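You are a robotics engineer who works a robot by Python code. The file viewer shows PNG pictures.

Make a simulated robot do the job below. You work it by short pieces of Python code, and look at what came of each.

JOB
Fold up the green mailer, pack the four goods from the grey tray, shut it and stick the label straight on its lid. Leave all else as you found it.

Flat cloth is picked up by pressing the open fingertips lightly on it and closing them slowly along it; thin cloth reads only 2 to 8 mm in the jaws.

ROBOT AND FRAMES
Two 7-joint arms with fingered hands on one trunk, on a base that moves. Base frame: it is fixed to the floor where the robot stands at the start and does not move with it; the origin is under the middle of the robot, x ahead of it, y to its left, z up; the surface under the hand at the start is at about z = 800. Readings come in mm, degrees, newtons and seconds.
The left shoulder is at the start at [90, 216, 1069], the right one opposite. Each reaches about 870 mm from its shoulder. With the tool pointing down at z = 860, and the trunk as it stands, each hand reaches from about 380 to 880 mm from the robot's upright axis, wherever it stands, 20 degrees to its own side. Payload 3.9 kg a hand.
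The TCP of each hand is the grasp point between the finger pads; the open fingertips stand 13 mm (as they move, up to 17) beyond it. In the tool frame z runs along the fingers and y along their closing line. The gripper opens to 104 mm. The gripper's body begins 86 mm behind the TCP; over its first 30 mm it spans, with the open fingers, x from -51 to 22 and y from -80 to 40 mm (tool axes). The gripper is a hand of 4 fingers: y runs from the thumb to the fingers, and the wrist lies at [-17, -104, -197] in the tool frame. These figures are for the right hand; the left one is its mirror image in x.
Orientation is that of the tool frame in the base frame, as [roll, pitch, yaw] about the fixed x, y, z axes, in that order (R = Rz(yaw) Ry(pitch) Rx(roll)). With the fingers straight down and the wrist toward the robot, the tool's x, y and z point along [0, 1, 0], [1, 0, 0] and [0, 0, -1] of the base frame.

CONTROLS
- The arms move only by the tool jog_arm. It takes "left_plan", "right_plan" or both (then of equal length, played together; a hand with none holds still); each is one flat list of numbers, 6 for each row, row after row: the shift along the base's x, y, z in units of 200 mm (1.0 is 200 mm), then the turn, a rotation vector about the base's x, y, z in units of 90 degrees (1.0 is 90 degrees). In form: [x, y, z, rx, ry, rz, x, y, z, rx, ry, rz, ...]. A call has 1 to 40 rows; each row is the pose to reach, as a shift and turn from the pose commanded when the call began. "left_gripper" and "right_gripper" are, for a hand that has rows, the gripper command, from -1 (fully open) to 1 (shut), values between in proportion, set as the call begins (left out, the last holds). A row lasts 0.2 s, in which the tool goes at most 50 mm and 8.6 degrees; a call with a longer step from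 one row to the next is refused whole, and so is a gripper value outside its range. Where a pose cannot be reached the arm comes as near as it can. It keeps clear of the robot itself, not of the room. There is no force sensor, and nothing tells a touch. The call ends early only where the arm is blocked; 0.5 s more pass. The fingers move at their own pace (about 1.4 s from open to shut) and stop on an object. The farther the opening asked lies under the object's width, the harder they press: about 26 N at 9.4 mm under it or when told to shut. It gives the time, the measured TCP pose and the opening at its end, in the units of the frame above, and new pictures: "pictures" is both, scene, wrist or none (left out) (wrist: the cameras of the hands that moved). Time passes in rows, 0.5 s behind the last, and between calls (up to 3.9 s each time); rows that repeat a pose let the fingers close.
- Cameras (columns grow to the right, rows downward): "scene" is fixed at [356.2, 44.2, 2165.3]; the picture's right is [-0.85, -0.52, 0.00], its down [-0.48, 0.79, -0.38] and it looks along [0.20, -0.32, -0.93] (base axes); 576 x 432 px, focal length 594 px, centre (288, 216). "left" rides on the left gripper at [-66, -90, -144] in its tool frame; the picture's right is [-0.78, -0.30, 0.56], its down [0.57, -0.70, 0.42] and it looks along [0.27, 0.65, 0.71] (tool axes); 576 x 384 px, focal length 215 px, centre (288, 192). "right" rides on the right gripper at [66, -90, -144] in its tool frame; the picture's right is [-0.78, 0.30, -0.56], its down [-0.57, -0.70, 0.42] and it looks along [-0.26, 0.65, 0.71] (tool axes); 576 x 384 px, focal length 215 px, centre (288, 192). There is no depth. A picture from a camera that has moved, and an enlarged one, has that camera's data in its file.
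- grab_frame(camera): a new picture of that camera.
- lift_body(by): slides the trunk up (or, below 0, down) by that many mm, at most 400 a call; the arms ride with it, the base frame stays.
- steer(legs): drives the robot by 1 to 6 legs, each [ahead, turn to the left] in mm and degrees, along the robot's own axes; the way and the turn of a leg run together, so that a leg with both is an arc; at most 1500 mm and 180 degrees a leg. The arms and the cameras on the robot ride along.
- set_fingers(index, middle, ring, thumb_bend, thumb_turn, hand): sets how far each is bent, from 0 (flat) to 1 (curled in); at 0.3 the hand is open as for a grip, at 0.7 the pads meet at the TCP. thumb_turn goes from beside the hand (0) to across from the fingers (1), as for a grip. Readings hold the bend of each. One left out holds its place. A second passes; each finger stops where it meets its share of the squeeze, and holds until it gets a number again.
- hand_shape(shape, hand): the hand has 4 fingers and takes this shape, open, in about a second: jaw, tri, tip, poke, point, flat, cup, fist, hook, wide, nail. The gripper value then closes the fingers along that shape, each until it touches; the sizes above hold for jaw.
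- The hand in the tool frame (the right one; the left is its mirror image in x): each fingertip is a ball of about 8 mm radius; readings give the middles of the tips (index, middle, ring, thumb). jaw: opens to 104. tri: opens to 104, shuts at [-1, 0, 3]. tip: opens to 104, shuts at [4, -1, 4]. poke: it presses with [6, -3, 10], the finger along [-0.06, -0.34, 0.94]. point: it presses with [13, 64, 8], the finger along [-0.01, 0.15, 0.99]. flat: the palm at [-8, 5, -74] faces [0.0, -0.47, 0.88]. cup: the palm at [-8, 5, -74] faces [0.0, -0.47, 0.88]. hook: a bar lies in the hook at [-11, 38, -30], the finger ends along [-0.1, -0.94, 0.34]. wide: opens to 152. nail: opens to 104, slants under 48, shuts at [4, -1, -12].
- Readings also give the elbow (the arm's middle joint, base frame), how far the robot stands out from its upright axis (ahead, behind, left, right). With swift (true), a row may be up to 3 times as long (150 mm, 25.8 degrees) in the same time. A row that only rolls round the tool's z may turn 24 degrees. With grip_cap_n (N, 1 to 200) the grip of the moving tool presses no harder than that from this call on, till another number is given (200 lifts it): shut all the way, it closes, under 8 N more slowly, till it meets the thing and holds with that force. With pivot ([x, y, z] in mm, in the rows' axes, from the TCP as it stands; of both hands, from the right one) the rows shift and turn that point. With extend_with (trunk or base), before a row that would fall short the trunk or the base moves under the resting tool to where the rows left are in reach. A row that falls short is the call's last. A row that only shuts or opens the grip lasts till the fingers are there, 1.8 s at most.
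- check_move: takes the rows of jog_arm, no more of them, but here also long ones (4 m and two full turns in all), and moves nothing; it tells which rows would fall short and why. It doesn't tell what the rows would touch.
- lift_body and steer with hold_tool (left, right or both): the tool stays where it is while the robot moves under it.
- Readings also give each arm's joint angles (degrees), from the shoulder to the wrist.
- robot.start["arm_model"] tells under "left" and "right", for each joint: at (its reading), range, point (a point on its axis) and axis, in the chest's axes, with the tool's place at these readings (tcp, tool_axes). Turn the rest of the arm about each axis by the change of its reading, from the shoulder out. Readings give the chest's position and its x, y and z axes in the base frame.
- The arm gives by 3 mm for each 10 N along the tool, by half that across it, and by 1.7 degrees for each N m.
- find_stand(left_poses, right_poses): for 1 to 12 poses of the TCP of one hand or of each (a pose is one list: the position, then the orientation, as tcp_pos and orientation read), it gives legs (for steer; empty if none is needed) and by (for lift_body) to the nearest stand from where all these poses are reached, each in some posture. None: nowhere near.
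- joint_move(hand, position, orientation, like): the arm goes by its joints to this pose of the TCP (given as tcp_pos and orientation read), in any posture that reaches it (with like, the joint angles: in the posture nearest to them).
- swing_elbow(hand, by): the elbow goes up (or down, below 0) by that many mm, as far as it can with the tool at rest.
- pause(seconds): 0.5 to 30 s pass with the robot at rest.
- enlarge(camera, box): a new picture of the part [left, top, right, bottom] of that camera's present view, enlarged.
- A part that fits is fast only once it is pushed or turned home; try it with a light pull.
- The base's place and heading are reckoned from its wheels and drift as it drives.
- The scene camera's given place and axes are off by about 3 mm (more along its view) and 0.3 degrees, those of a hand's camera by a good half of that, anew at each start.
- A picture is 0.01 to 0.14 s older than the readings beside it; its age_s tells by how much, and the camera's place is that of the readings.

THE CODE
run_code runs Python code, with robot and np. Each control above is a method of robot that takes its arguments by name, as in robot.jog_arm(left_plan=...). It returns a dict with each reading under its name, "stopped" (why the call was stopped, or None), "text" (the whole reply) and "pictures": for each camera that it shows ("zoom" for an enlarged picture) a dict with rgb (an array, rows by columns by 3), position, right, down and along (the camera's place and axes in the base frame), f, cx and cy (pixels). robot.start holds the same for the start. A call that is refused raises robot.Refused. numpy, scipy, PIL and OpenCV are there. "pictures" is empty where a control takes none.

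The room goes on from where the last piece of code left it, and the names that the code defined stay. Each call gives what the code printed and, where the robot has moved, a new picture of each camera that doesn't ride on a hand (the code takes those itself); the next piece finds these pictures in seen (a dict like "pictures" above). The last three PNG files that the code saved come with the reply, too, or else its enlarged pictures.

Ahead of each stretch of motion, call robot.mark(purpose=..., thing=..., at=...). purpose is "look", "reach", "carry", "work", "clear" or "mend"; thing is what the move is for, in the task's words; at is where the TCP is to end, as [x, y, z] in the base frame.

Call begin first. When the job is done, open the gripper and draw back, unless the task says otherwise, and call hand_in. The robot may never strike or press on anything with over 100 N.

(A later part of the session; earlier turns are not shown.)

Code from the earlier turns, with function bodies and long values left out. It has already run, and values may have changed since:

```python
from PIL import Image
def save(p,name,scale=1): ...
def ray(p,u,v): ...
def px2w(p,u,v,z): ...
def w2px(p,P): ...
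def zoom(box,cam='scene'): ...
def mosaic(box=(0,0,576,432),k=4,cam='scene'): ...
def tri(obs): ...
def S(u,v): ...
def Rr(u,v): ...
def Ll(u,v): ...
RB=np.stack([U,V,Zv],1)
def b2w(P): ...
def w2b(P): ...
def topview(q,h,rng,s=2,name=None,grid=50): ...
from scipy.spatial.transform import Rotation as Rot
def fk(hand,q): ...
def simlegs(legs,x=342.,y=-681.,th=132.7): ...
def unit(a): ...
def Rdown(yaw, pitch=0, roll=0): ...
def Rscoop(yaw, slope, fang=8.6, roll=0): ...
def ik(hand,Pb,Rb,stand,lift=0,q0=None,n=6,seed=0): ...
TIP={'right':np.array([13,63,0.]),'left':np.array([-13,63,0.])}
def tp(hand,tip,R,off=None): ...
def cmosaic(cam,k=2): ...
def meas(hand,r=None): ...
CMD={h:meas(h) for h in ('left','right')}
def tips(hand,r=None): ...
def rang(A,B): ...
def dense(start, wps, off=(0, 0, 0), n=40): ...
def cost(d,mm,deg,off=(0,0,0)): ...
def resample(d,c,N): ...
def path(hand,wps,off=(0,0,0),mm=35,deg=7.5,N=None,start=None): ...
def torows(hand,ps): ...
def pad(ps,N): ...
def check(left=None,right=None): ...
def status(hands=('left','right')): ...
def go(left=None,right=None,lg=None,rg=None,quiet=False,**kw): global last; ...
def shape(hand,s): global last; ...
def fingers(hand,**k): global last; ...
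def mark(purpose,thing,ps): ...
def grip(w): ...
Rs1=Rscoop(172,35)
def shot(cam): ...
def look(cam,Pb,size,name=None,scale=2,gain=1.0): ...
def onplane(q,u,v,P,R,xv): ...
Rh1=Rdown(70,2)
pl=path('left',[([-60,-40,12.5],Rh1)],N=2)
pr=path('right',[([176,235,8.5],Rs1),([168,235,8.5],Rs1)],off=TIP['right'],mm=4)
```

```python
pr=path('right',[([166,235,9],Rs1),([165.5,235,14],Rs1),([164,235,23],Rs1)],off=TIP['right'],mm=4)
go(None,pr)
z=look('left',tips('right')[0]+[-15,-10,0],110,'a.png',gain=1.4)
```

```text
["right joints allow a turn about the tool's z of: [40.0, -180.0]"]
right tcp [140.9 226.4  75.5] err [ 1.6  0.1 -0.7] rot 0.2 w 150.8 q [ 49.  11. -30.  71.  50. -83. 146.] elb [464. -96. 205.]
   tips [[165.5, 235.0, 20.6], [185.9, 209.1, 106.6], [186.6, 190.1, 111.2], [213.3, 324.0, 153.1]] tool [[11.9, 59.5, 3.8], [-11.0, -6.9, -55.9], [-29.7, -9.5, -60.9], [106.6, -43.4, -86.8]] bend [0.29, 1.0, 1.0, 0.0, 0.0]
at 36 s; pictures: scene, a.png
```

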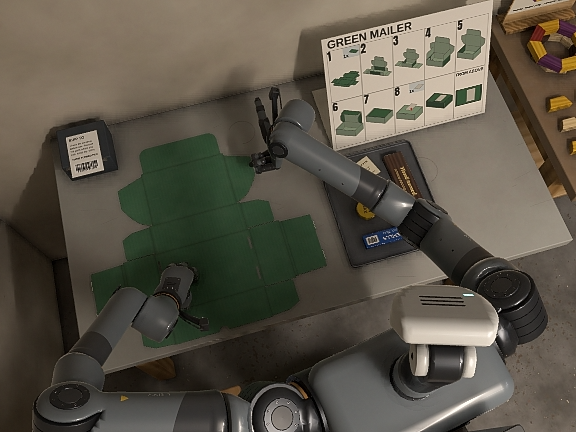

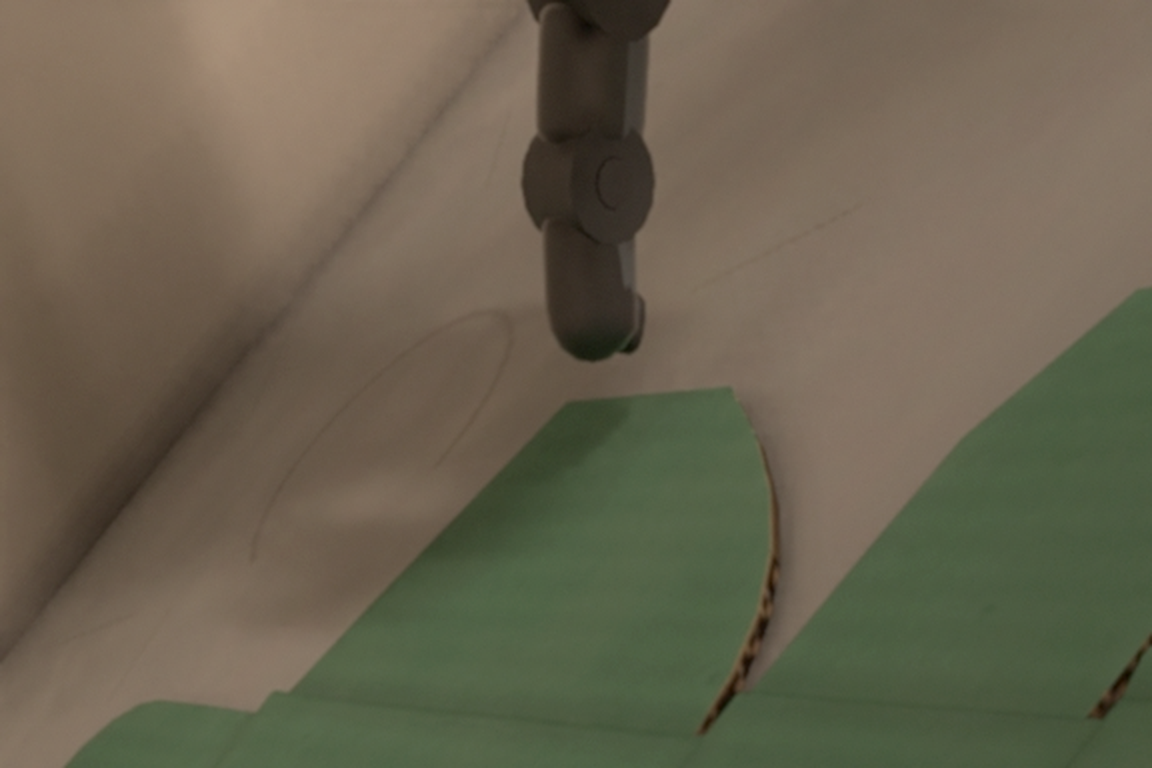

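```python
z=look('right',tips('right')[3],130,'a.png',gain=2)
z=look('right',tips('left')[0]+[-20,-10,5],60,'b.png',gain=2)
topview(mosaic((72,108,360,324)),3,(-300,300,-100,400),1.5,'c.png');
```

```text
at 36 s; pictures: a.png, b.png, c.png
```

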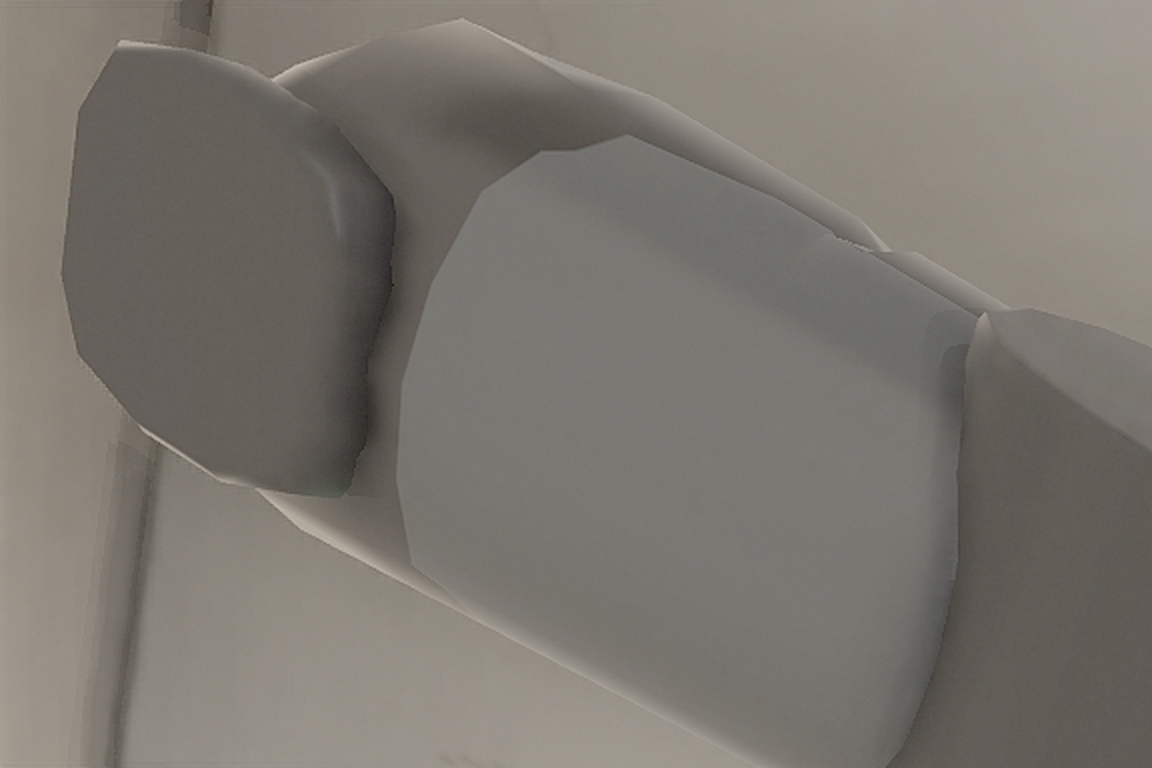

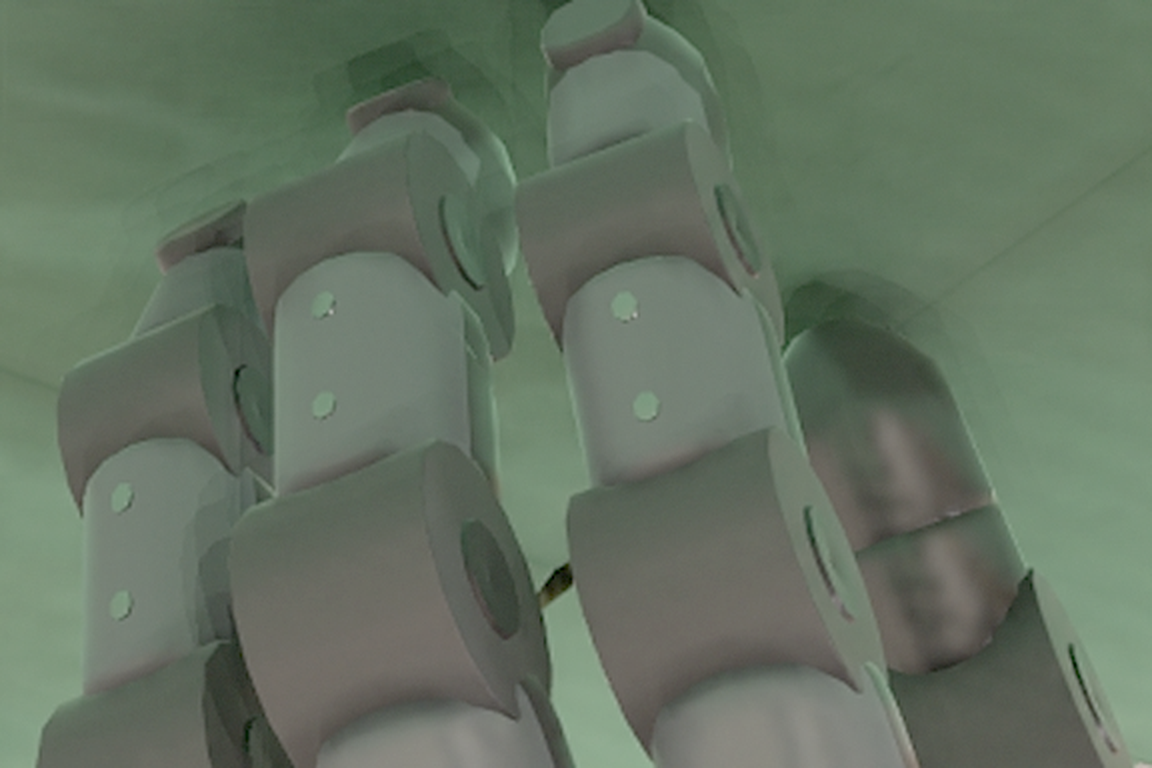

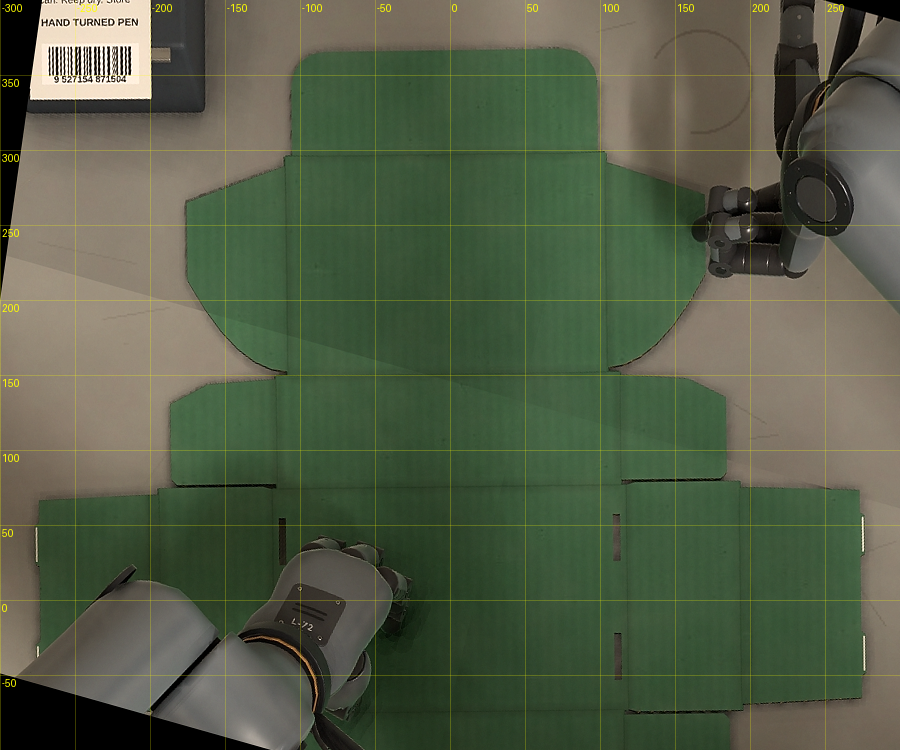

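```python
mark('mend','green mailer',[154,235,36])
T=TIP['right']
pr=path('right',[([175,235,16],Rs1),([175,235,7.5],Rs1)],off=T,mm=10)
pr+=path('right',[([163,235,7.5],Rs1),([161,235,15],Rs1),([158,235,25],Rs1),([154,235,34],Rs1)],off=T,mm=5,start=pr[-1])
go(None,pr)
z=look('left',tips('right')[0]+[-15,-10,-10],110,'a.png',gain=1.4)
topview(mosaic((72,108,360,324)),3,(-300,300,-100,400),1.5,'c.png');
```

```text
["right joints allow a turn about the tool's z of: [40.0, -180.0]"]
right tcp [129.2 228.9  87. ] err [-0.1  2.6 -0.2] rot 0.1 w 150.8 q [ 51.  11. -31.  70.  51. -84. 148.] elb [457. -89. 210.]
   tips [[153.8, 237.5, 32.1], [174.2, 211.5, 118.1], [174.9, 192.5, 122.7], [201.7, 326.4, 164.6]] tool [[11.9, 59.5, 3.8], [-11.0, -6.9, -55.9], [-29.7, -9.5, -60.9], [106.6, -43.4, -86.8]] bend [0.29, 1.0, 1.0, 0.0, 0.0]
at 39 s; pictures: scene, a.png, c.png
```

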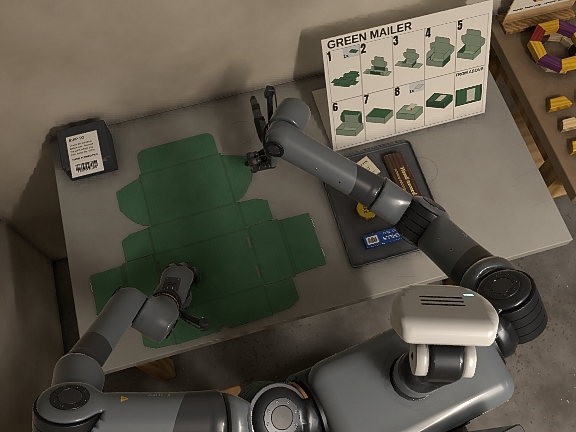

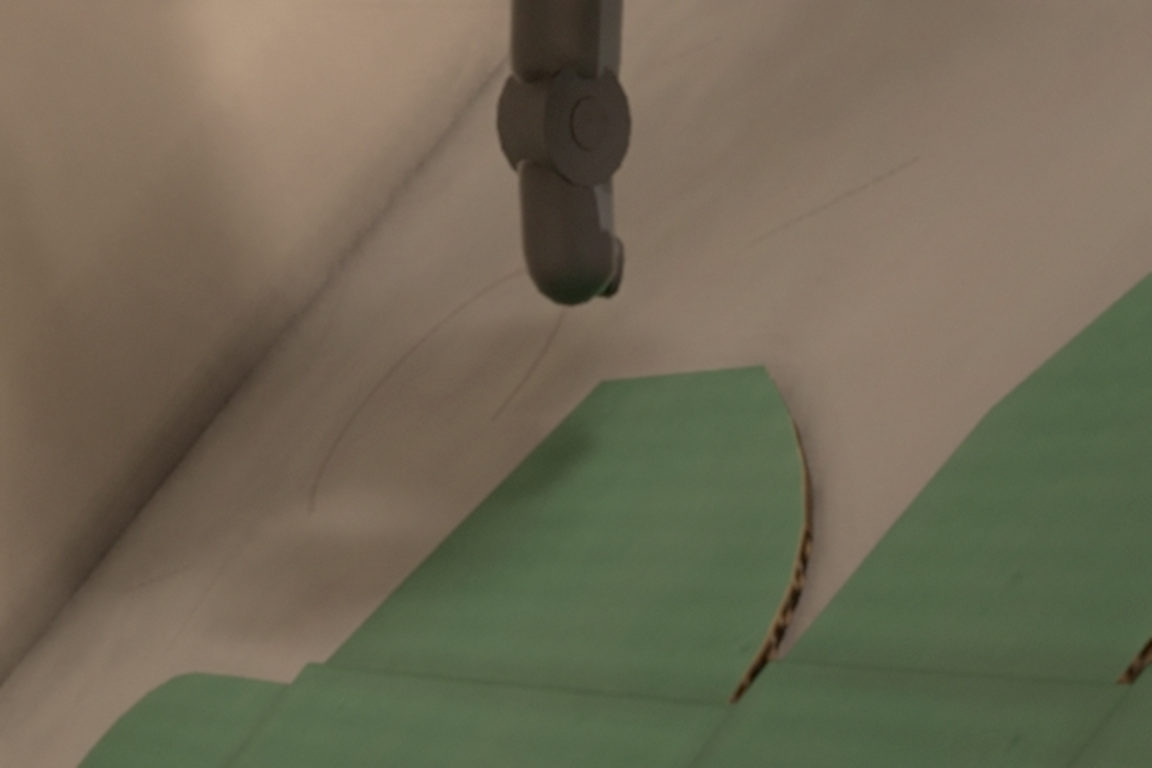

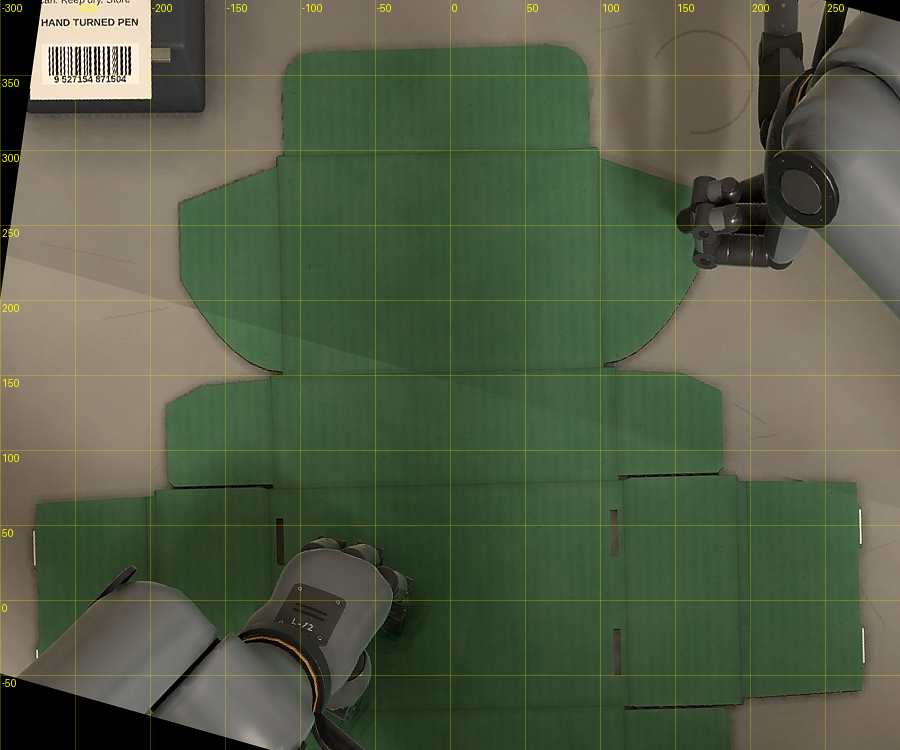

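```python
mark('work','green mailer',[-44,-159,16])
go(path('left',[([-60,-40,14.5],Rh1)]),quiet=True)
CMDprev=dict(CMD); pre={h:meas(h) for h in CMD}
last=robot.steer(legs=[[-120,0]]); print(last['stopped'],last['robot x, y, heading'])
print([l for l in last['text'].split('\n') if not l.startswith(('clock','left_','right_'))])
for h in CMD: print(h,(meas(h)[0]-pre[h][0]).round(1))
M3=mosaic((72,108,360,432))
topview(M3,3,(-300,330,-320,290),1.8,'c.png');
```

```text
["left joints allow a turn about the tool's z of: [0.0, 0.0]"]
None [117.9, -48.7, -34.9]
['trunk travel left (down, up): [-626.0, 314.0]', 'robot x, y, heading: [117.9, -48.7, -34.9]', 'stands out: [779.0, 243.0, 553.0, 299.0]', 'chest position: [119.8, -49.6, 1171.2]', 'chest axes: [[0.8209, -0.5711, 0.0009], [0.5711, 0.8209, -0.0001], [-0.0007, 0.0006, 1.0]]']
left [  14.9 -119.6   -2.1]
right [  16.6 -120.3    1.1]
at 42 s; pictures: scene, c.png
```

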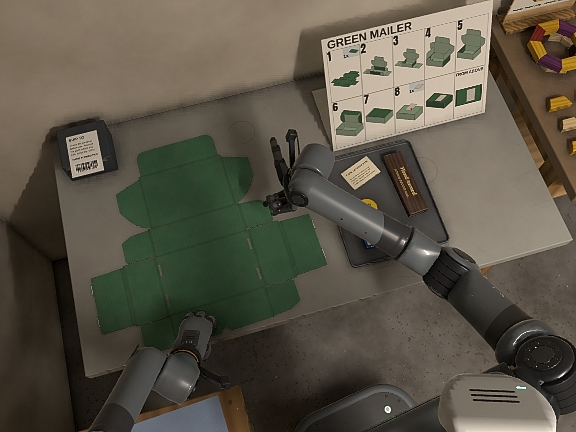

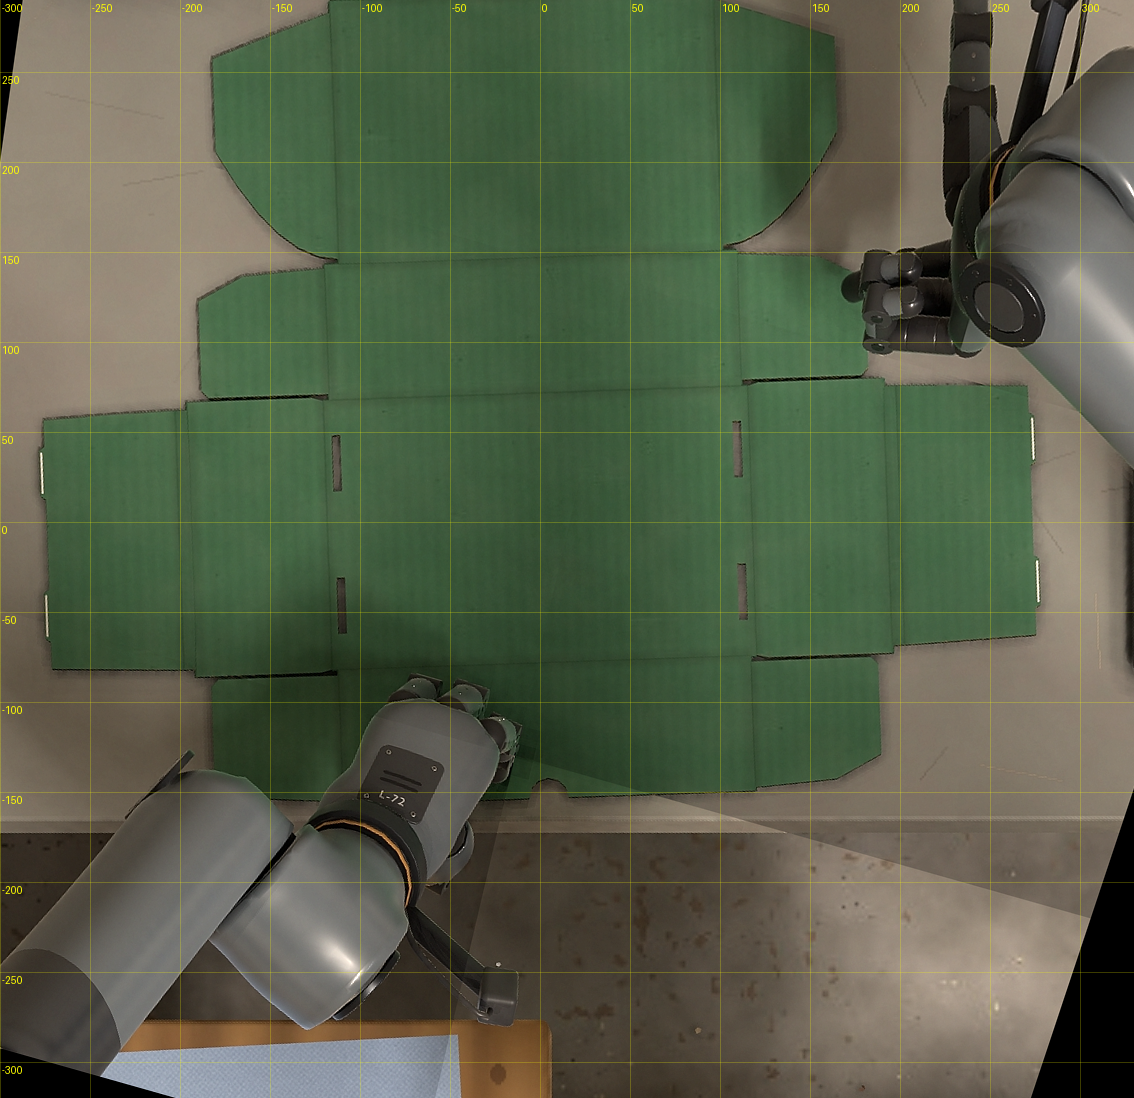

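```python
CMD['right']=meas('right'); CMD['left']=(CMDprev['left'][0]+[16.4,-119.5,0],CMDprev['left'][1])
Rh2=Rdown(68,0)
pl=path('left',[([-44,-150,38],Rh1),([-30,-30,36],Rh2),([-28,-12,24],Rh2)],mm=28)
mark('mend','green mailer',pl)
go(pl,lg=-1)
```

```text
['left hand out of reach, approached as far as the arm can: row 2 (row 2: joint 3, 7 at its end (1 is at the shoulder); short by 19.0 mm and 1.0 degrees)', "left joints allow a turn about the tool's z of: [0.0, 0.0]"]
STOPPED None
left tcp [ -41.  -137.9   37.7] err [0. 0. 0.] rot 0.0 w 96.5 q [ 106.   92. -144.  114.  -94.    5. -171.] elb [-201. -445.  482.]
   tips [[-11.0, -88.4, 36.0], [-31.1, -78.3, 35.7], [-54.0, -70.2, 39.6], [-62.2, -194.5, 35.4]] tool [[-11.3, 56.6, 3.5], [11.0, 59.3, 4.1], [35.4, 59.2, 0.4], [0.6, -60.5, 0.3]] bend [0.31, 0.3, 0.31, 0.34, 0.98]
right tcp [145.5 109.3  86.4] err [0. 0. 0.] rot 0.0 w 150.8 q [ 51.  10. -31.  70.  51. -83. 147.] elb [ 472. -207.  214.]
   tips [[170.4, 118.0, 32.5], [190.4, 92.0, 117.6], [191.1, 73.0, 122.2], [217.7, 206.9, 164.1]] tool [[12.0, 58.7, 3.1], [-11.0, -6.9, -55.9], [-29.7, -9.5, -60.9], [106.6, -43.4, -86.8]] bend [0.29, 1.0, 1.0, 0.0, 0.0]
Traceback (most recent call last):
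  File "code30", line 6, in <module>
    go(pl,lg=-1)
    ~~^^^^^^^^^^
  File "code19", line 68, in go
    status(); raise RuntimeError('stopped')
              ^^^^^^^^^^^^^^^^^^^^^^^^^^^^^
RuntimeError: stopped
at 43 s; pictures: scene
```

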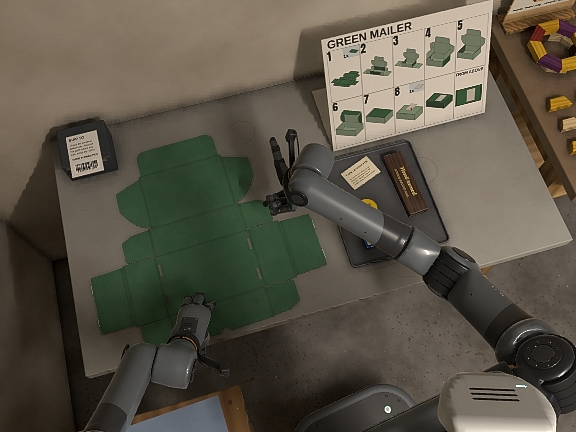

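```python
def stand():
    c=w2b(last['chest position']); a=RB.T@np.array(last['chest axes'][0])
    return (c[0],c[1],np.degrees(np.arctan2(a[1],a[0]))),c[2]-246.5
ST,LF=stand(); print(ST,LF)
def fkb(hand,q):
    x,y,th=ST; Rc=Rot.from_euler('z',th,degrees=True).as_matrix(); c=np.array([x,y,246.5+LF])
    P,R,pts=fk(hand,q); return Rc@P+c,Rc@R,pts@Rc.T+c
def track(hand,poses,q0,names=None):
    q=np.array(q0,float)
    for i,(P,R) in enumerate(poses):
        o=ik(hand,P,R,ST,LF,q0=q,n=1)[0]; q=o[2]; print(names[i] if names else i,round(o[0],1),q.round(),'elb',o[3][3].round(),'wr',o[3][5].round())
    return q
TIP['left']=TIP['right']*[-1,1,1]
ps=[([-28,-12,40],Rh2),([-28,-135,15],Rh2),([-65,-110,15],Rdown(10)),tp('left',[-200,-150,60],Rdown(120,-30)),tp('left',[-273,-182,-10],Rscoop(5,35)),tp('left',[-170,-35,35],Rscoop(10,35))]
track('left',ps,[50,60,-60,90,80,-50,0])
print()
ps=[tp('right',[173,110,10],Rscoop(172,35)),tp('right',[90,-265,-10],Rscoop(140,35)),tp('right',[273,-182,-10],Rscoop(175,35)),tp('right',[170,-35,35],Rscoop(175,35))]
track('right',ps,last['right_joint angles']); print()
track('right',ps,[51,10,-31,70,-129,83,-33]);
```

```text
(np.float64(297.57637024922656), np.float64(-558.7521732252466), np.float64(97.90616256351448)) 128.5
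0 0.0 [ 29.  68. -44. 109.  59. -46.  17.] elb [-198. -432.  285.] wr [ -83. -102.  237.]
1 0.0 [  4.  84. -37. 129.  44. -34.  30.] elb [-220. -526.  331.] wr [ -83. -225.  212.]
2 0.0 [ 30.  76. -42. 101. 113. -63. -72.] elb [-211. -445.  318.] wr [-171. -112.  212.]
3 0.0 [ -1. 103. -17. 119.  88. -64.  51.] elb [-218. -532.  432.] wr [-205. -200.  314.]
4 0.0 [  8.  85. -22.  81. 114. -80.  76.] elb [-222. -514.  342.] wr [-377. -220.  224.]
5 0.0 [ 40.  77. -45.  82. 111. -77.  99.] elb [-209. -421.  343.] wr [-270.  -82.  269.]

0 0.0 [ 49.  13. -35.  71.  53. -80. 149.] elb [ 486. -212.  208.] wr [274.  67. 244.]
1 11.8 [-44. -23. -71. 108. -41. -74. 172.] elb [ 375. -627.  173.] wr [ 167. -357.  219.]
2 0.0 [ -13.    8.  -36.  136.   18. -101.  142.] elb [ 536. -500.   88.] wr [ 376. -220.  224.]
3 0.0 [ 28.  12. -35. 107.  40. -95. 159.] elb [ 514. -291.  134.] wr [273. -73. 269.]

0 0.0 [ 63.  25. -57.  50. -95.  64. -47.] elb [ 518. -172.  277.] wr [274.  67. 244.]
1 0.0 [  98.    8.  -98.  105. -123.   59.   89.] elb [ 380. -175.  407.] wr [ 153. -356.  224.]
2 0.0 [  50.   66.  -74.  125. -111.   49.   -7.] elb [ 706. -244.  316.] wr [ 376. -220.  224.]
3 0.0 [ 71.  45. -79.  91. -89.  52. -21.] elb [ 594. -169.  341.] wr [273. -73. 269.]
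at 43 s; pictures: none, as the robot has not moved
```

```python
def jpath(hand,q0,q1,pts=((0,0,0),),n=10):
    for t in np.linspace(0,1,n+1):
        P,R,J=fkb(hand,np.array(q0)*(1-t)+np.array(q1)*t)
        print(round(t,1),[ (P+R@np.array(a)).round().tolist() for a in pts],'wr',J[5].round(),'elb',J[3].round())
q1=track('left',[([-28,-12,70],Rh2)],[29,68,-44,109,59,-46,17])
jpath('left',last['left_joint angles'],q1,[(10,60,12),(0,-60,10),(-66,-90,-144)])
```

```text
0 0.0 [ 31.  71. -43. 112.  62. -48.  17.] elb [-203. -432.  301.] wr [ -83. -102.  267.]
0.0 [[-29.0, -79.0, 28.0], [-60.0, -195.0, 26.0], [-9.0, -251.0, 178.0]] wr [ -92. -238.  231.] elb [-201. -442.  483.]
0.1 [[17.0, -34.0, 65.0], [32.0, -153.0, 65.0], [29.0, -192.0, 231.0]] wr [ -68. -213.  242.] elb [-201. -429.  472.]
0.2 [[46.0, 9.0, 104.0], [97.0, -97.0, 130.0], [31.0, -135.0, 282.0]] wr [ -47. -190.  254.] elb [-201. -417.  459.]
0.3 [[57.0, 47.0, 138.0], [120.0, -32.0, 203.0], [4.0, -89.0, 314.0]] wr [ -30. -168.  266.] elb [-202. -408.  443.]
0.4 [[53.0, 79.0, 161.0], [94.0, 29.0, 263.0], [-39.0, -61.0, 317.0]] wr [ -20. -149.  276.] elb [-202. -401.  425.]
0.5 [[38.0, 102.0, 170.0], [34.0, 74.0, 288.0], [-78.0, -55.0, 292.0]] wr [ -17. -132.  284.] elb [-203. -397.  406.]
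0.6 [[17.0, 114.0, 164.0], [-39.0, 92.0, 269.0], [-95.0, -67.0, 250.0]] wr [ -20. -118.  289.] elb [-203. -397.  385.]
0.7 [[-3.0, 114.0, 145.0], [-95.0, 80.0, 214.0], [-85.0, -90.0, 209.0]] wr [ -29. -107.  289.] elb [-204. -400.  363.]
0.8 [[-17.0, 102.0, 116.0], [-116.0, 40.0, 145.0], [-54.0, -112.0, 188.0]] wr [ -44. -100.  286.] elb [-204. -407.  342.]
0.9 [[-22.0, 79.0, 85.0], [-98.0, -14.0, 87.0], [-20.0, -124.0, 191.0]] wr [-62. -99. 278.] elb [-204. -417.  321.]
1.0 [[-15.0, 47.0, 58.0], [-50.0, -68.0, 60.0], [-1.0, -120.0, 214.0]] wr [ -83. -102.  267.] elb [-203. -432.  301.]
at 43 s; pictures: none, as the robot has not moved
```

```python
def jmove(hand,P,R,like):
    global last
    last=robot.joint_move(hand=hand,position=[float(x) for x in b2w(P)],orientation=[float(x) for x in Rot.from_matrix(RB@R).as_euler('xyz',degrees=True)],like=[float(x) for x in like])
    print([l for l in last['text'].split('\n') if not l.startswith(('clock','left_','right_','trunk travel','robot x','stands','chest'))])
    CMD[hand]=(np.array(P,float),R); status((hand,))
jmove('left',[-28,-10,60],Rh2,q1)
pl=path('left',[([-28,-10,20],Rh2)],mm=20); pl+=path('left',[([-28,-10,11.5],Rh2)],mm=5,start=pl[-1])
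go(pl)
```

```text
[]
left tcp [-28.7 -10.2  59.1] err [-0.7 -0.2 -0.9] rot 0.2 w 96.4 q [ 30.  70. -43. 111.  61. -48.  17.] elb [-201. -433.  292.]
   tips [[2.9, 38.1, 55.5], [-16.8, 48.9, 54.9], [-39.5, 57.9, 58.5], [-51.8, -66.1, 58.9]] tool [[-11.3, 56.6, 3.5], [11.0, 59.3, 4.1], [35.4, 59.2, 0.4], [0.6, -60.5, 0.3]] bend [0.31, 0.3, 0.3, 0.35, 0.98]
["left joints allow a turn about the tool's z of: [180.0, -150.0]"]
left tcp [-27.2 -10.3  14.4] err [ 0.8 -0.3  2.9] rot 0.5 w 96.4 q [ 28.  66. -46. 107.  56. -44.  16.] elb [-193. -433.  270.]
   tips [[4.6, 37.9, 11.2], [-15.1, 48.1, 11.6], [-37.7, 57.8, 14.6], [-50.5, -66.2, 13.7]] tool [[-11.3, 56.6, 3.5], [10.8, 58.7, 3.3], [35.4, 59.2, 0.4], [0.6, -60.5, 0.3]] bend [0.31, 0.3, 0.3, 0.35, 0.98]
at 50 s; pictures: scene
```

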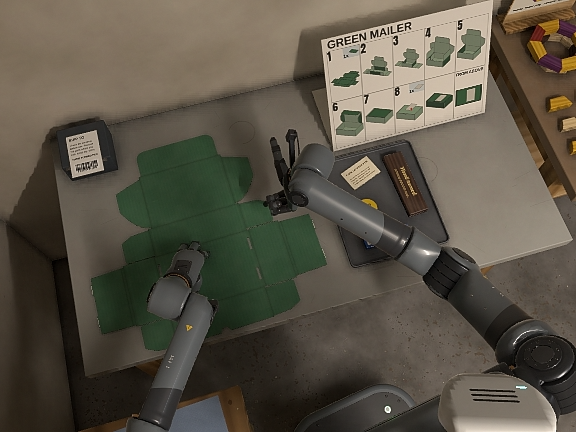

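```python
pl=path('left',[([-28,-50,11.5],Rh2)],mm=14)
mark('work','green mailer',pl)
go(pl)
M3=mosaic((72,108,360,432))
topview(M3,3,(-300,330,-320,290),1.5,'c.png');
```

```text
["left joints allow a turn about the tool's z of: [190.0, -110.0]"]
left tcp [-26.7 -47.7  13.8] err [1.3 2.3 2.3] rot 0.6 w 96.0 q [ 21.  71. -43. 115.  52. -42.  20.] elb [-205. -464.  280.]
   tips [[5.0, 0.6, 10.7], [-14.1, 12.8, 11.0], [-37.4, 20.4, 14.1], [-49.9, -103.6, 13.0]] tool [[-11.3, 56.6, 3.5], [11.0, 60.8, 3.4], [35.4, 59.2, 0.4], [0.6, -60.5, 0.3]] bend [0.31, 0.29, 0.3, 0.35, 0.98]
at 51 s; pictures: scene, c.png
```

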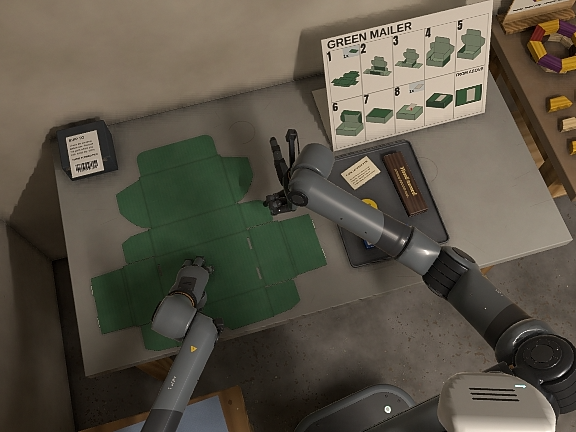

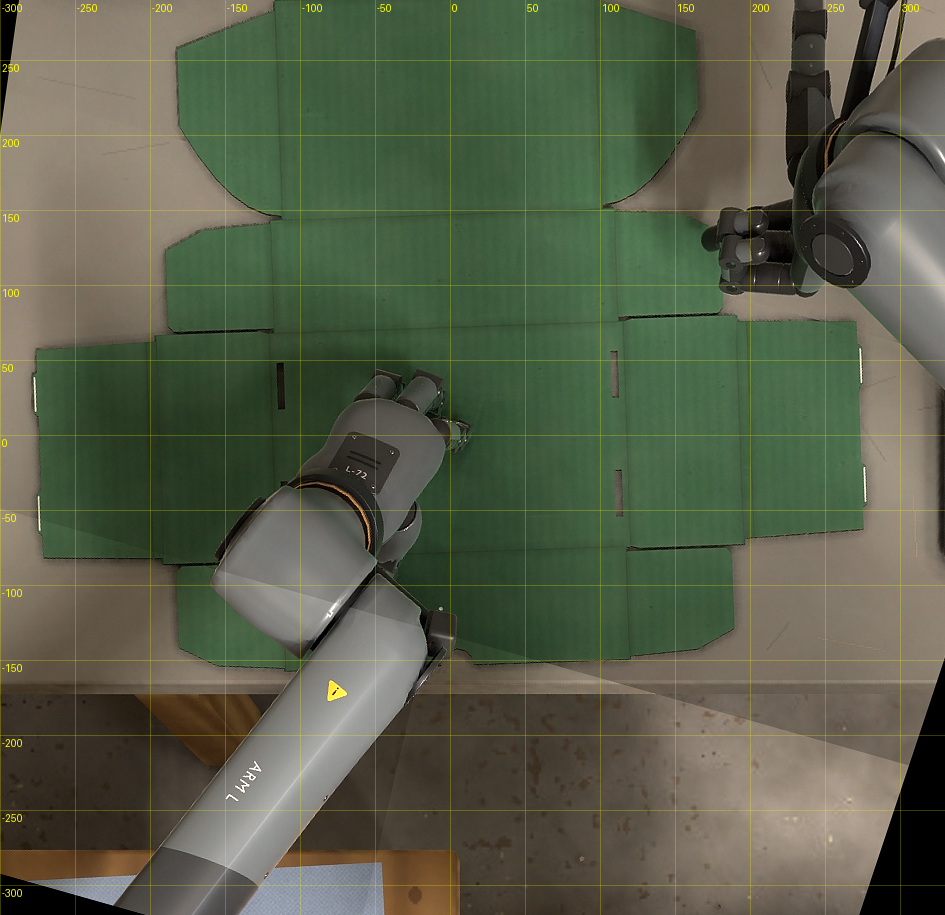

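```python
Rp=Rdown(88,-14); ML=np.array([11,59.5,4.])
T=TIP['right']=np.array([12.0,58.5,3.2])
Rs2=Rscoop(168,38)
pl=path('left',[([-25,15,32],Rh2),([-225,78,32],Rp),([-235,76,9],Rp)],off=ML,mm=35)
pr=path('right',[([232,95,32],Rs2),([235,92,9.5],Rs2)],off=T,mm=35,N=len(pl))
pl2=path('left',[([-235,68,8.3],Rp),([-235,-51,8.3],Rp)],off=ML,N=9,start=pl[-1])
pr2=path('right',[([235,84,9],Rs2),([235,-51,9],Rs2)],off=T,N=9,start=pr[-1])
check(pl+pl2,pr+pr2)
mark('reach','green mailer',pl)
go(pl,pr)
M3=mosaic((72,108,360,432))
topview(M3,3,(-330,330,-320,290),1.5,'c.png');
```

```text
every row is in reach
left fingertips at the last pose, as now bent (base frame): [[837.0, -19.0, 810.0], [855.0, -4.0, 808.0], [872.0, 13.0, 812.0], [765.0, 70.0, 840.0]]
right fingertips at the last pose, as now bent (base frame): [[533.0, -349.0, 810.0], [505.0, -341.0, 896.0], [492.0, -327.0, 901.0], [565.0, -443.0, 942.0]]
["left joints allow a turn about the tool's z of: [30.0, -110.0]", "right joints allow a turn about the tool's z of: [70.0, -220.0]"]
left tcp [-225.5   19.2   27.9] err [0.5 0.4 0.6] rot 0.2 w 96.2 q [ 42.  63. -44.  72.  74. -60.   3.] elb [-180. -377.  293.]
   tips [[-212.3, 72.9, 10.8], [-234.2, 76.6, 9.7], [-258.9, 77.8, 13.3], [-228.2, -39.5, 42.2]] tool [[-11.3, 56.6, 3.5], [10.7, 59.7, 3.9], [35.4, 59.2, 0.4], [0.6, -60.5, 0.3]] bend [0.31, 0.3, 0.3, 0.35, 0.98]
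right tcp [206.9  85.1  62.5] err [-0.2 -0.6  0.5] rot 0.2 w 150.8 q [ 40.  16. -29.  85.  47. -88. 152.] elb [ 520. -237.  176.]
   tips [[235.1, 91.4, 9.7], [248.9, 64.8, 96.0], [248.0, 45.8, 100.7], [282.5, 177.8, 142.9]] tool [[12.1, 58.9, 3.1], [-11.0, -6.9, -55.9], [-29.7, -9.5, -60.9], [106.6, -43.4, -86.8]] bend [0.29, 1.0, 1.0, 0.0, 0.0]
at 56 s; pictures: scene, c.png
```

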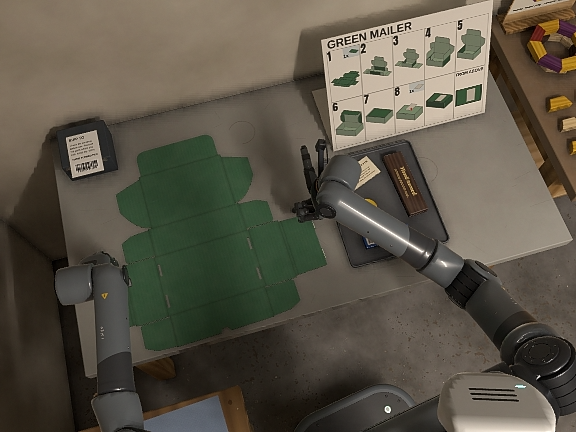

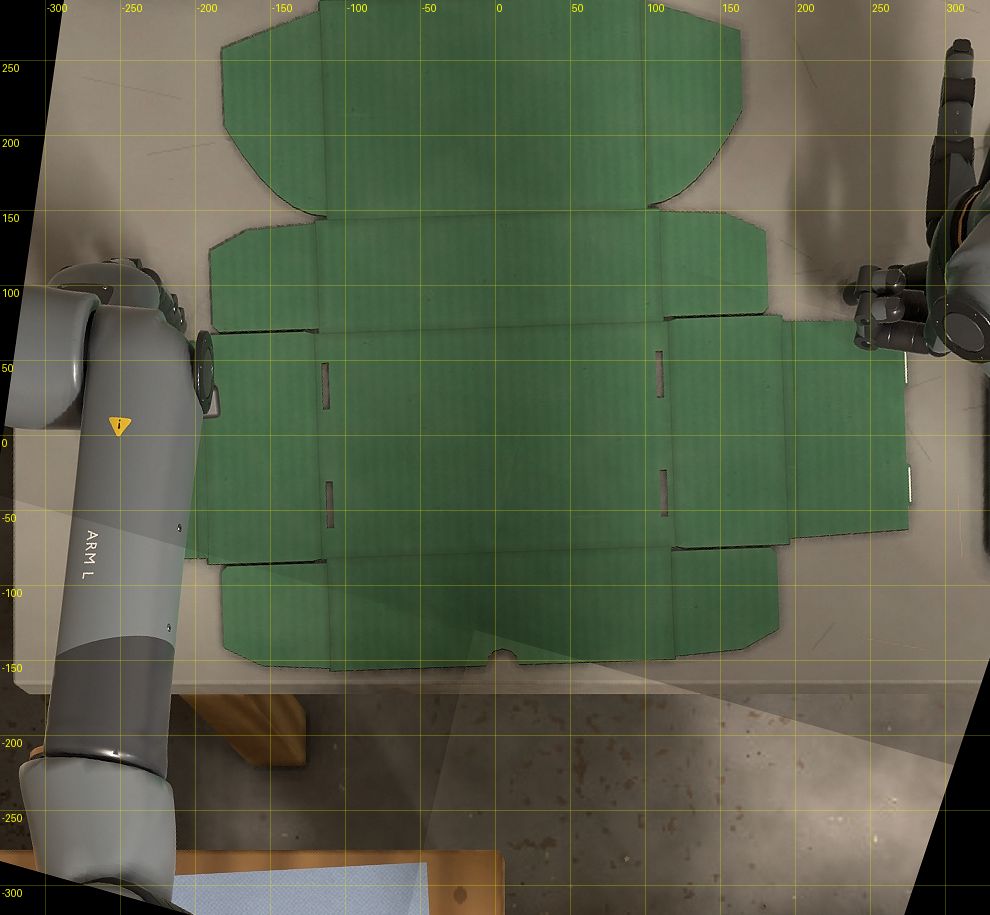

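```python
pl2=path('left',[([-235,70,7.8],Rp),([-235,-49,7.8],Rp)],off=ML,N=9)
pr2=path('right',[([235,85,8.8],Rs2),([235,-51,8.8],Rs2)],off=T,N=9)
mark('work','green mailer',pr2)
go(pl2,pr2)
M3=mosaic((72,108,360,432))
topview(M3,3,(-330,330,-320,290),1.5,'c.png');
```

```text
["left joints allow a turn about the tool's z of: [100.0, -180.0]", "right joints allow a turn about the tool's z of: [30.0, -360.0]"]
left tcp [-224.8 -104.8   26.1] err [1.2 1.3 0. ] rot 0.5 w 94.5 q [ 19.  87. -38. 102.  77. -48.  13.] elb [-223. -494.  352.]
   tips [[-211.4, -49.6, 9.4], [-233.3, -48.1, 8.5], [-258.2, -46.2, 11.9], [-227.4, -163.6, 40.1]] tool [[-11.5, 58.0, 3.0], [10.4, 59.0, 3.8], [35.4, 59.2, 0.4], [0.6, -60.5, 0.3]] bend [0.32, 0.31, 0.3, 0.35, 0.98]
right tcp [208.4 -59.7  62. ] err [ 1.2 -2.4  0.7] rot 0.3 w 150.8 q [ 20.  20. -36. 117.  38. -95. 166.] elb [ 563. -322.  120.]
   tips [[236.6, -53.4, 9.2], [250.3, -80.1, 95.4], [249.3, -99.1, 100.1], [284.1, 32.8, 142.6]] tool [[12.1, 58.9, 3.1], [-11.0, -6.9, -55.9], [-29.7, -9.5, -60.9], [106.6, -43.4, -86.8]] bend [0.29, 1.0, 1.0, 0.0, 0.0]
at 59 s; pictures: scene, c.png
```

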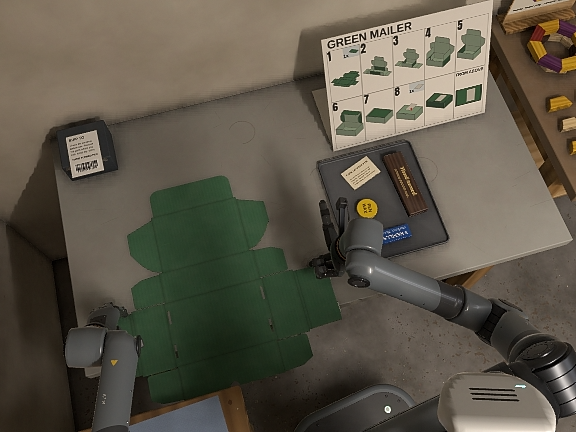

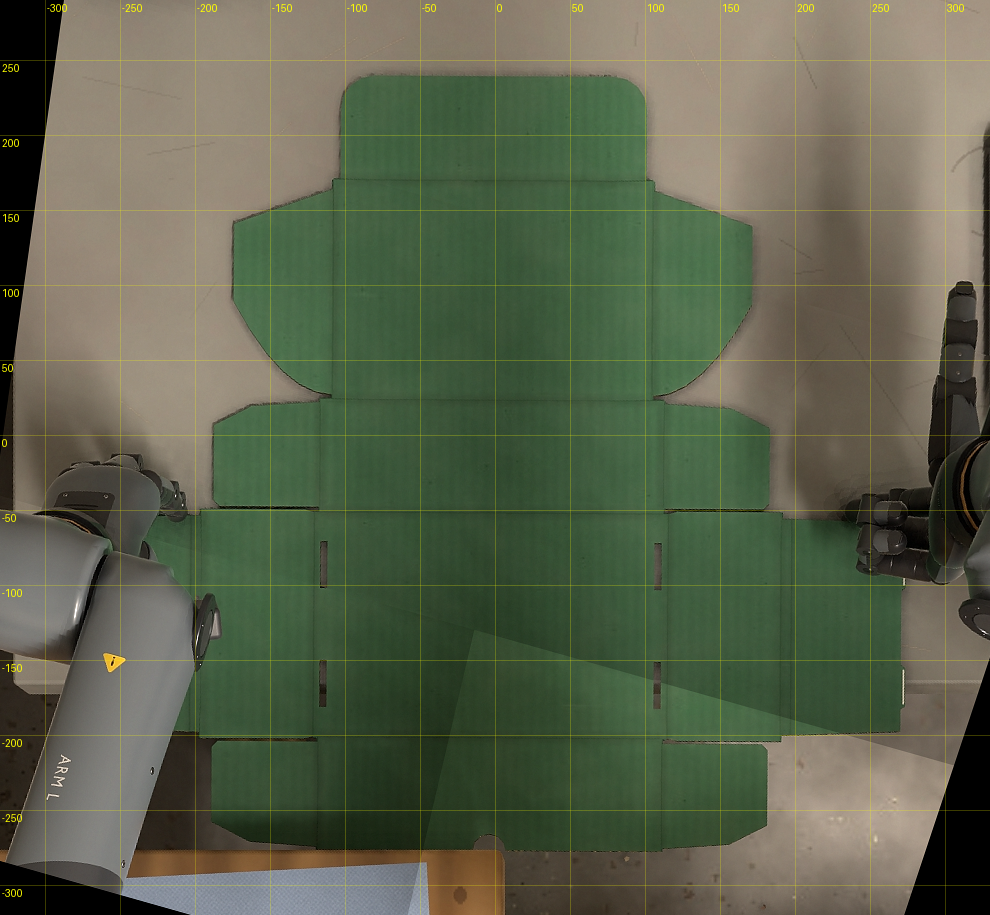

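```python
def Rsc(yaw,slope,roll=0): return Rscoop(yaw,slope,20,roll)
BC=np.array([-3.5,-126.3,0])
vb=BC[1]+75
def backpt(phi,r=150,u=137,o=9.5):
    a=np.radians(phi); return [u,vb+r*np.cos(a)+o*np.sin(a),1.5+r*np.sin(a)-o*np.cos(a)]
ps=[tp('right',[200,100,45],Rsc(172,22)),tp('right',[137,100,14],Rsc(172,22))]+[tp('right',backpt(a),Rsc(172,s)) for a,s in [(30,12),(60,8),(90,8),(120,8)]]+[tp('right',[85,-268,-10],Rsc(135,40))]
track('right',ps,[63,25,-57,50,-95,64,-47]);
q1=track('right',[tp('right',[225,70,90],Rsc(172,22))],[63,45,-57,80,-95,64,-47])
q0=track('right',[tp('right',[235,-40,50],Rs2)],last['right_joint angles'])
jpath('right',q0,q1,[T,(106,-43,-87),(66,-90,-144)])
```

```text
0 0.0 [ 51.  43. -60.  69. -64.  45. -67.] elb [ 618. -205.  260.] wr [388.  44. 215.]
1 0.0 [ 53.  32. -63.  59. -66.  41. -67.] elb [ 563. -194.  245.] wr [325.  44. 184.]
2 0.0 [ 47.  37. -56.  70. -61.  39. -71.] elb [ 598. -213.  233.] wr [351.  24. 202.]
3 0.0 [ 43.  45. -53.  88. -66.  35. -60.] elb [ 639. -228.  241.] wr [360. -28. 244.]
4 0.0 [ 41.  52. -52. 105. -79.  31. -42.] elb [ 671. -244.  252.] wr [ 360. -102.  269.]
5 0.0 [ 44.  60. -62. 119. -92.  20. -26.] elb [ 694. -248.  282.] wr [ 360. -178.  254.]
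6 0.0 [  95.    5.  -98.  107. -133.   67.  100.] elb [ 371. -179.  390.] wr [ 158. -382.  211.]
0 0.0 [ 51.  54. -60.  83. -64.  44. -60.] elb [ 663. -218.  289.] wr [413.  14. 260.]
0 0.0 [  23.   14.  -31.  117.   38. -102.  163.] elb [ 535. -311.  124.] wr [321. -88. 290.]
0.0 [[235.0, -40.0, 50.0], [283.0, 46.0, 183.0], [300.0, 1.0, 252.0]] wr [321. -88. 290.] elb [ 535. -311.  124.]
0.1 [[225.0, 42.0, 80.0], [249.0, 74.0, 240.0], [278.0, 11.0, 287.0]] wr [321. -79. 288.] elb [ 549. -295.  135.]
0.2 [[217.0, 106.0, 129.0], [213.0, 68.0, 290.0], [255.0, -2.0, 312.0]] wr [322. -70. 287.] elb [ 563. -281.  147.]
0.3 [[203.0, 145.0, 186.0], [180.0, 35.0, 308.0], [236.0, -27.0, 313.0]] wr [325. -62. 285.] elb [ 577. -268.  161.]
0.4 [[183.0, 156.0, 235.0], [161.0, -1.0, 284.0], [230.0, -49.0, 285.0]] wr [329. -53. 284.] elb [ 590. -256.  177.]
0.5 [[160.0, 146.0, 264.0], [169.0, -15.0, 231.0], [244.0, -51.0, 241.0]] wr [335. -44. 281.] elb [ 603. -245.  194.]
0.6 [[140.0, 126.0, 266.0], [204.0, 3.0, 177.0], [278.0, -28.0, 203.0]] wr [343. -35. 277.] elb [ 616. -236.  211.]
0.7 [[131.0, 104.0, 243.0], [254.0, 48.0, 148.0], [319.0, 14.0, 188.0]] wr [354. -24. 273.] elb [ 628. -229.  230.]
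0.8 [[140.0, 87.0, 201.0], [298.0, 100.0, 154.0], [354.0, 58.0, 200.0]] wr [369. -13. 268.] elb [ 640. -224.  249.]
0.9 [[170.0, 76.0, 147.0], [320.0, 138.0, 178.0], [370.0, 90.0, 226.0]] wr [388.   0. 264.] elb [ 652. -220.  269.]
1.0 [[225.0, 70.0, 90.0], [324.0, 151.0, 195.0], [373.0, 104.0, 244.0]] wr [413.  14. 260.] elb [ 663. -218.  289.]
at 59 s; pictures: none, as the robot has not moved
```

```python
Rh3=Rdown(80,1.5)
pl=path('left',[([-220,-103,48],Rp),([-50,-130,40],Rh3),([-40,-131,20],Rh3),([-40,-131,13],Rh3)],mm=35)
pr=path('right',[([235,-40,50],Rs2)],off=T,N=3)
mark('reach','green mailer',pl)
go(pl,pr)
P,R=tp('right',[215,90,70],Rsc(172,24))
mark('reach','green mailer',P)
jmove('right',P,R,q1)
```

```text
["left joints allow a turn about the tool's z of: [20.0, -90.0]", "right joints allow a turn about the tool's z of: [20.0, -360.0]"]
left tcp [ -41.2 -130.4   12.9] err [-1.2  0.6 -0.1] rot 0.2 w 93.4 q [  0.  82. -36. 129.  30. -38.  48.] elb [-219. -532.  319.]
   tips [[-19.9, -75.2, 11.2], [-41.5, -69.4, 10.6], [-65.9, -66.1, 13.8], [-52.2, -189.9, 11.2]] tool [[-11.5, 58.0, 3.0], [10.7, 60.0, 3.7], [35.4, 59.2, 0.4], [0.6, -60.5, 0.3]] bend [0.32, 0.3, 0.3, 0.35, 0.98]
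right tcp [207.  -47.8 103.5] err [-0.2 -1.4  1. ] rot 0.2 w 150.9 q [  24.   18.  -32.  118.   41. -100.  167.] elb [ 551. -300.  130.]
   tips [[235.6, -41.4, 51.5], [249.0, -68.1, 137.0], [248.0, -87.0, 141.7], [282.6, 45.0, 183.9]] tool [[12.3, 58.4, 2.3], [-11.0, -6.9, -55.9], [-29.7, -9.5, -60.9], [106.6, -43.4, -86.8]] bend [0.29, 1.0, 1.0, 0.0, 0.0]
[]
right tcp [211.9  78.2 129.2] err [-0.5 -0.   0.6] rot 0.3 w 150.8 q [ 53.  49. -61.  75. -65.  45. -61.] elb [ 638. -206.  280.]
   tips [[215.2, 91.0, 69.9], [265.1, 59.5, 139.8], [267.2, 40.3, 142.7], [309.7, 171.8, 179.0]] tool [[12.8, 59.3, 2.6], [-11.0, -6.9, -55.9], [-29.7, -9.5, -60.9], [106.6, -43.4, -86.8]] bend [0.29, 1.0, 1.0, 0.0, 0.0]
at 65 s; pictures: scene
```

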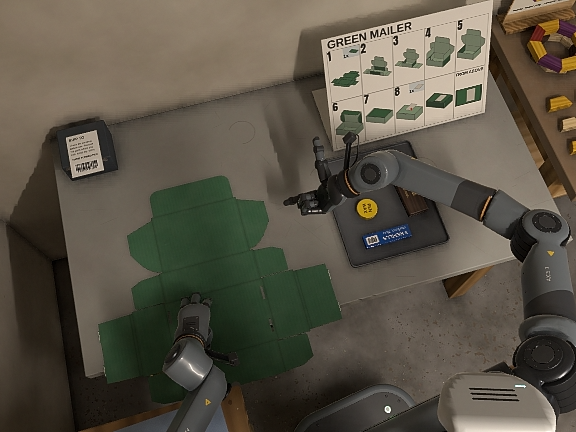

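```python
def rotabout(pose,c,axis,deg,shift=(0,0,0)):
    Q=Rot.from_rotvec(unit(axis)*np.radians(deg)).as_matrix(); c=np.asarray(c,float)
    return (c+Q@(pose[0]-c)+np.asarray(shift,float),Q@pose[1])
HL0=CMD['left']
pl=[rotabout(HL0,[0,-164,0],[1,0,0],a,[0,0,-0.5]) for a in (2,4,6,8,10)]
Rs3=Rsc(172,22)
pr=path('right',[([192,100,15],Rs3)],off=T,N=5)
mark('work','green mailer',pl)
go(pl,pr)
def both(name='a.png',cams=('left','right'),gain=1.3):
    ims=[(255*(shot(c)['rgb']/255.)**(1/gain)).astype(np.uint8) for c in cams]
    im=Image.fromarray(np.vstack(ims)); im.resize((im.width*2,im.height*2),Image.LANCZOS).save(name)
both()
look('scene',[0,-30,0],300,'b.png',gain=1.3);
```

```text
["left joints allow a turn about the tool's z of: [30.0, -130.0]", "right joints allow a turn about the tool's z of: [50.0, -60.0]"]
left tcp [ -40.  -135.9   19.5] err [-0.  -2.1  1.5] rot 0.3 w 90.5 q [-14.  78. -27. 129.  10. -30.  56.] elb [-209. -575.  298.]
   tips [[-18.6, -81.2, 27.3], [-41.4, -74.6, 27.8], [-64.5, -72.6, 31.7], [-51.4, -193.5, 6.9]] tool [[-11.5, 58.0, 3.0], [12.1, 60.5, 3.8], [35.4, 59.2, 0.4], [0.9, -60.1, 1.1]] bend [0.32, 0.3, 0.3, 0.4, 0.98]
right tcp [191.1  87.6  73.4] err [-0.4 -0.4 -0.2] rot 0.1 w 150.9 q [ 50.  40. -61.  65. -63.  43. -70.] elb [ 603. -207.  243.]
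   tips [[192.5, 99.9, 14.5], [244.7, 68.9, 82.2], [246.9, 49.7, 85.0], [290.5, 181.2, 119.8]] tool [[12.4, 58.9, 2.4], [-11.0, -6.9, -55.9], [-29.7, -9.5, -60.9], [106.6, -43.4, -86.8]] bend [0.29, 1.0, 1.0, 0.0, 0.0]
at 68 s; pictures: scene, a.png, b.png
```

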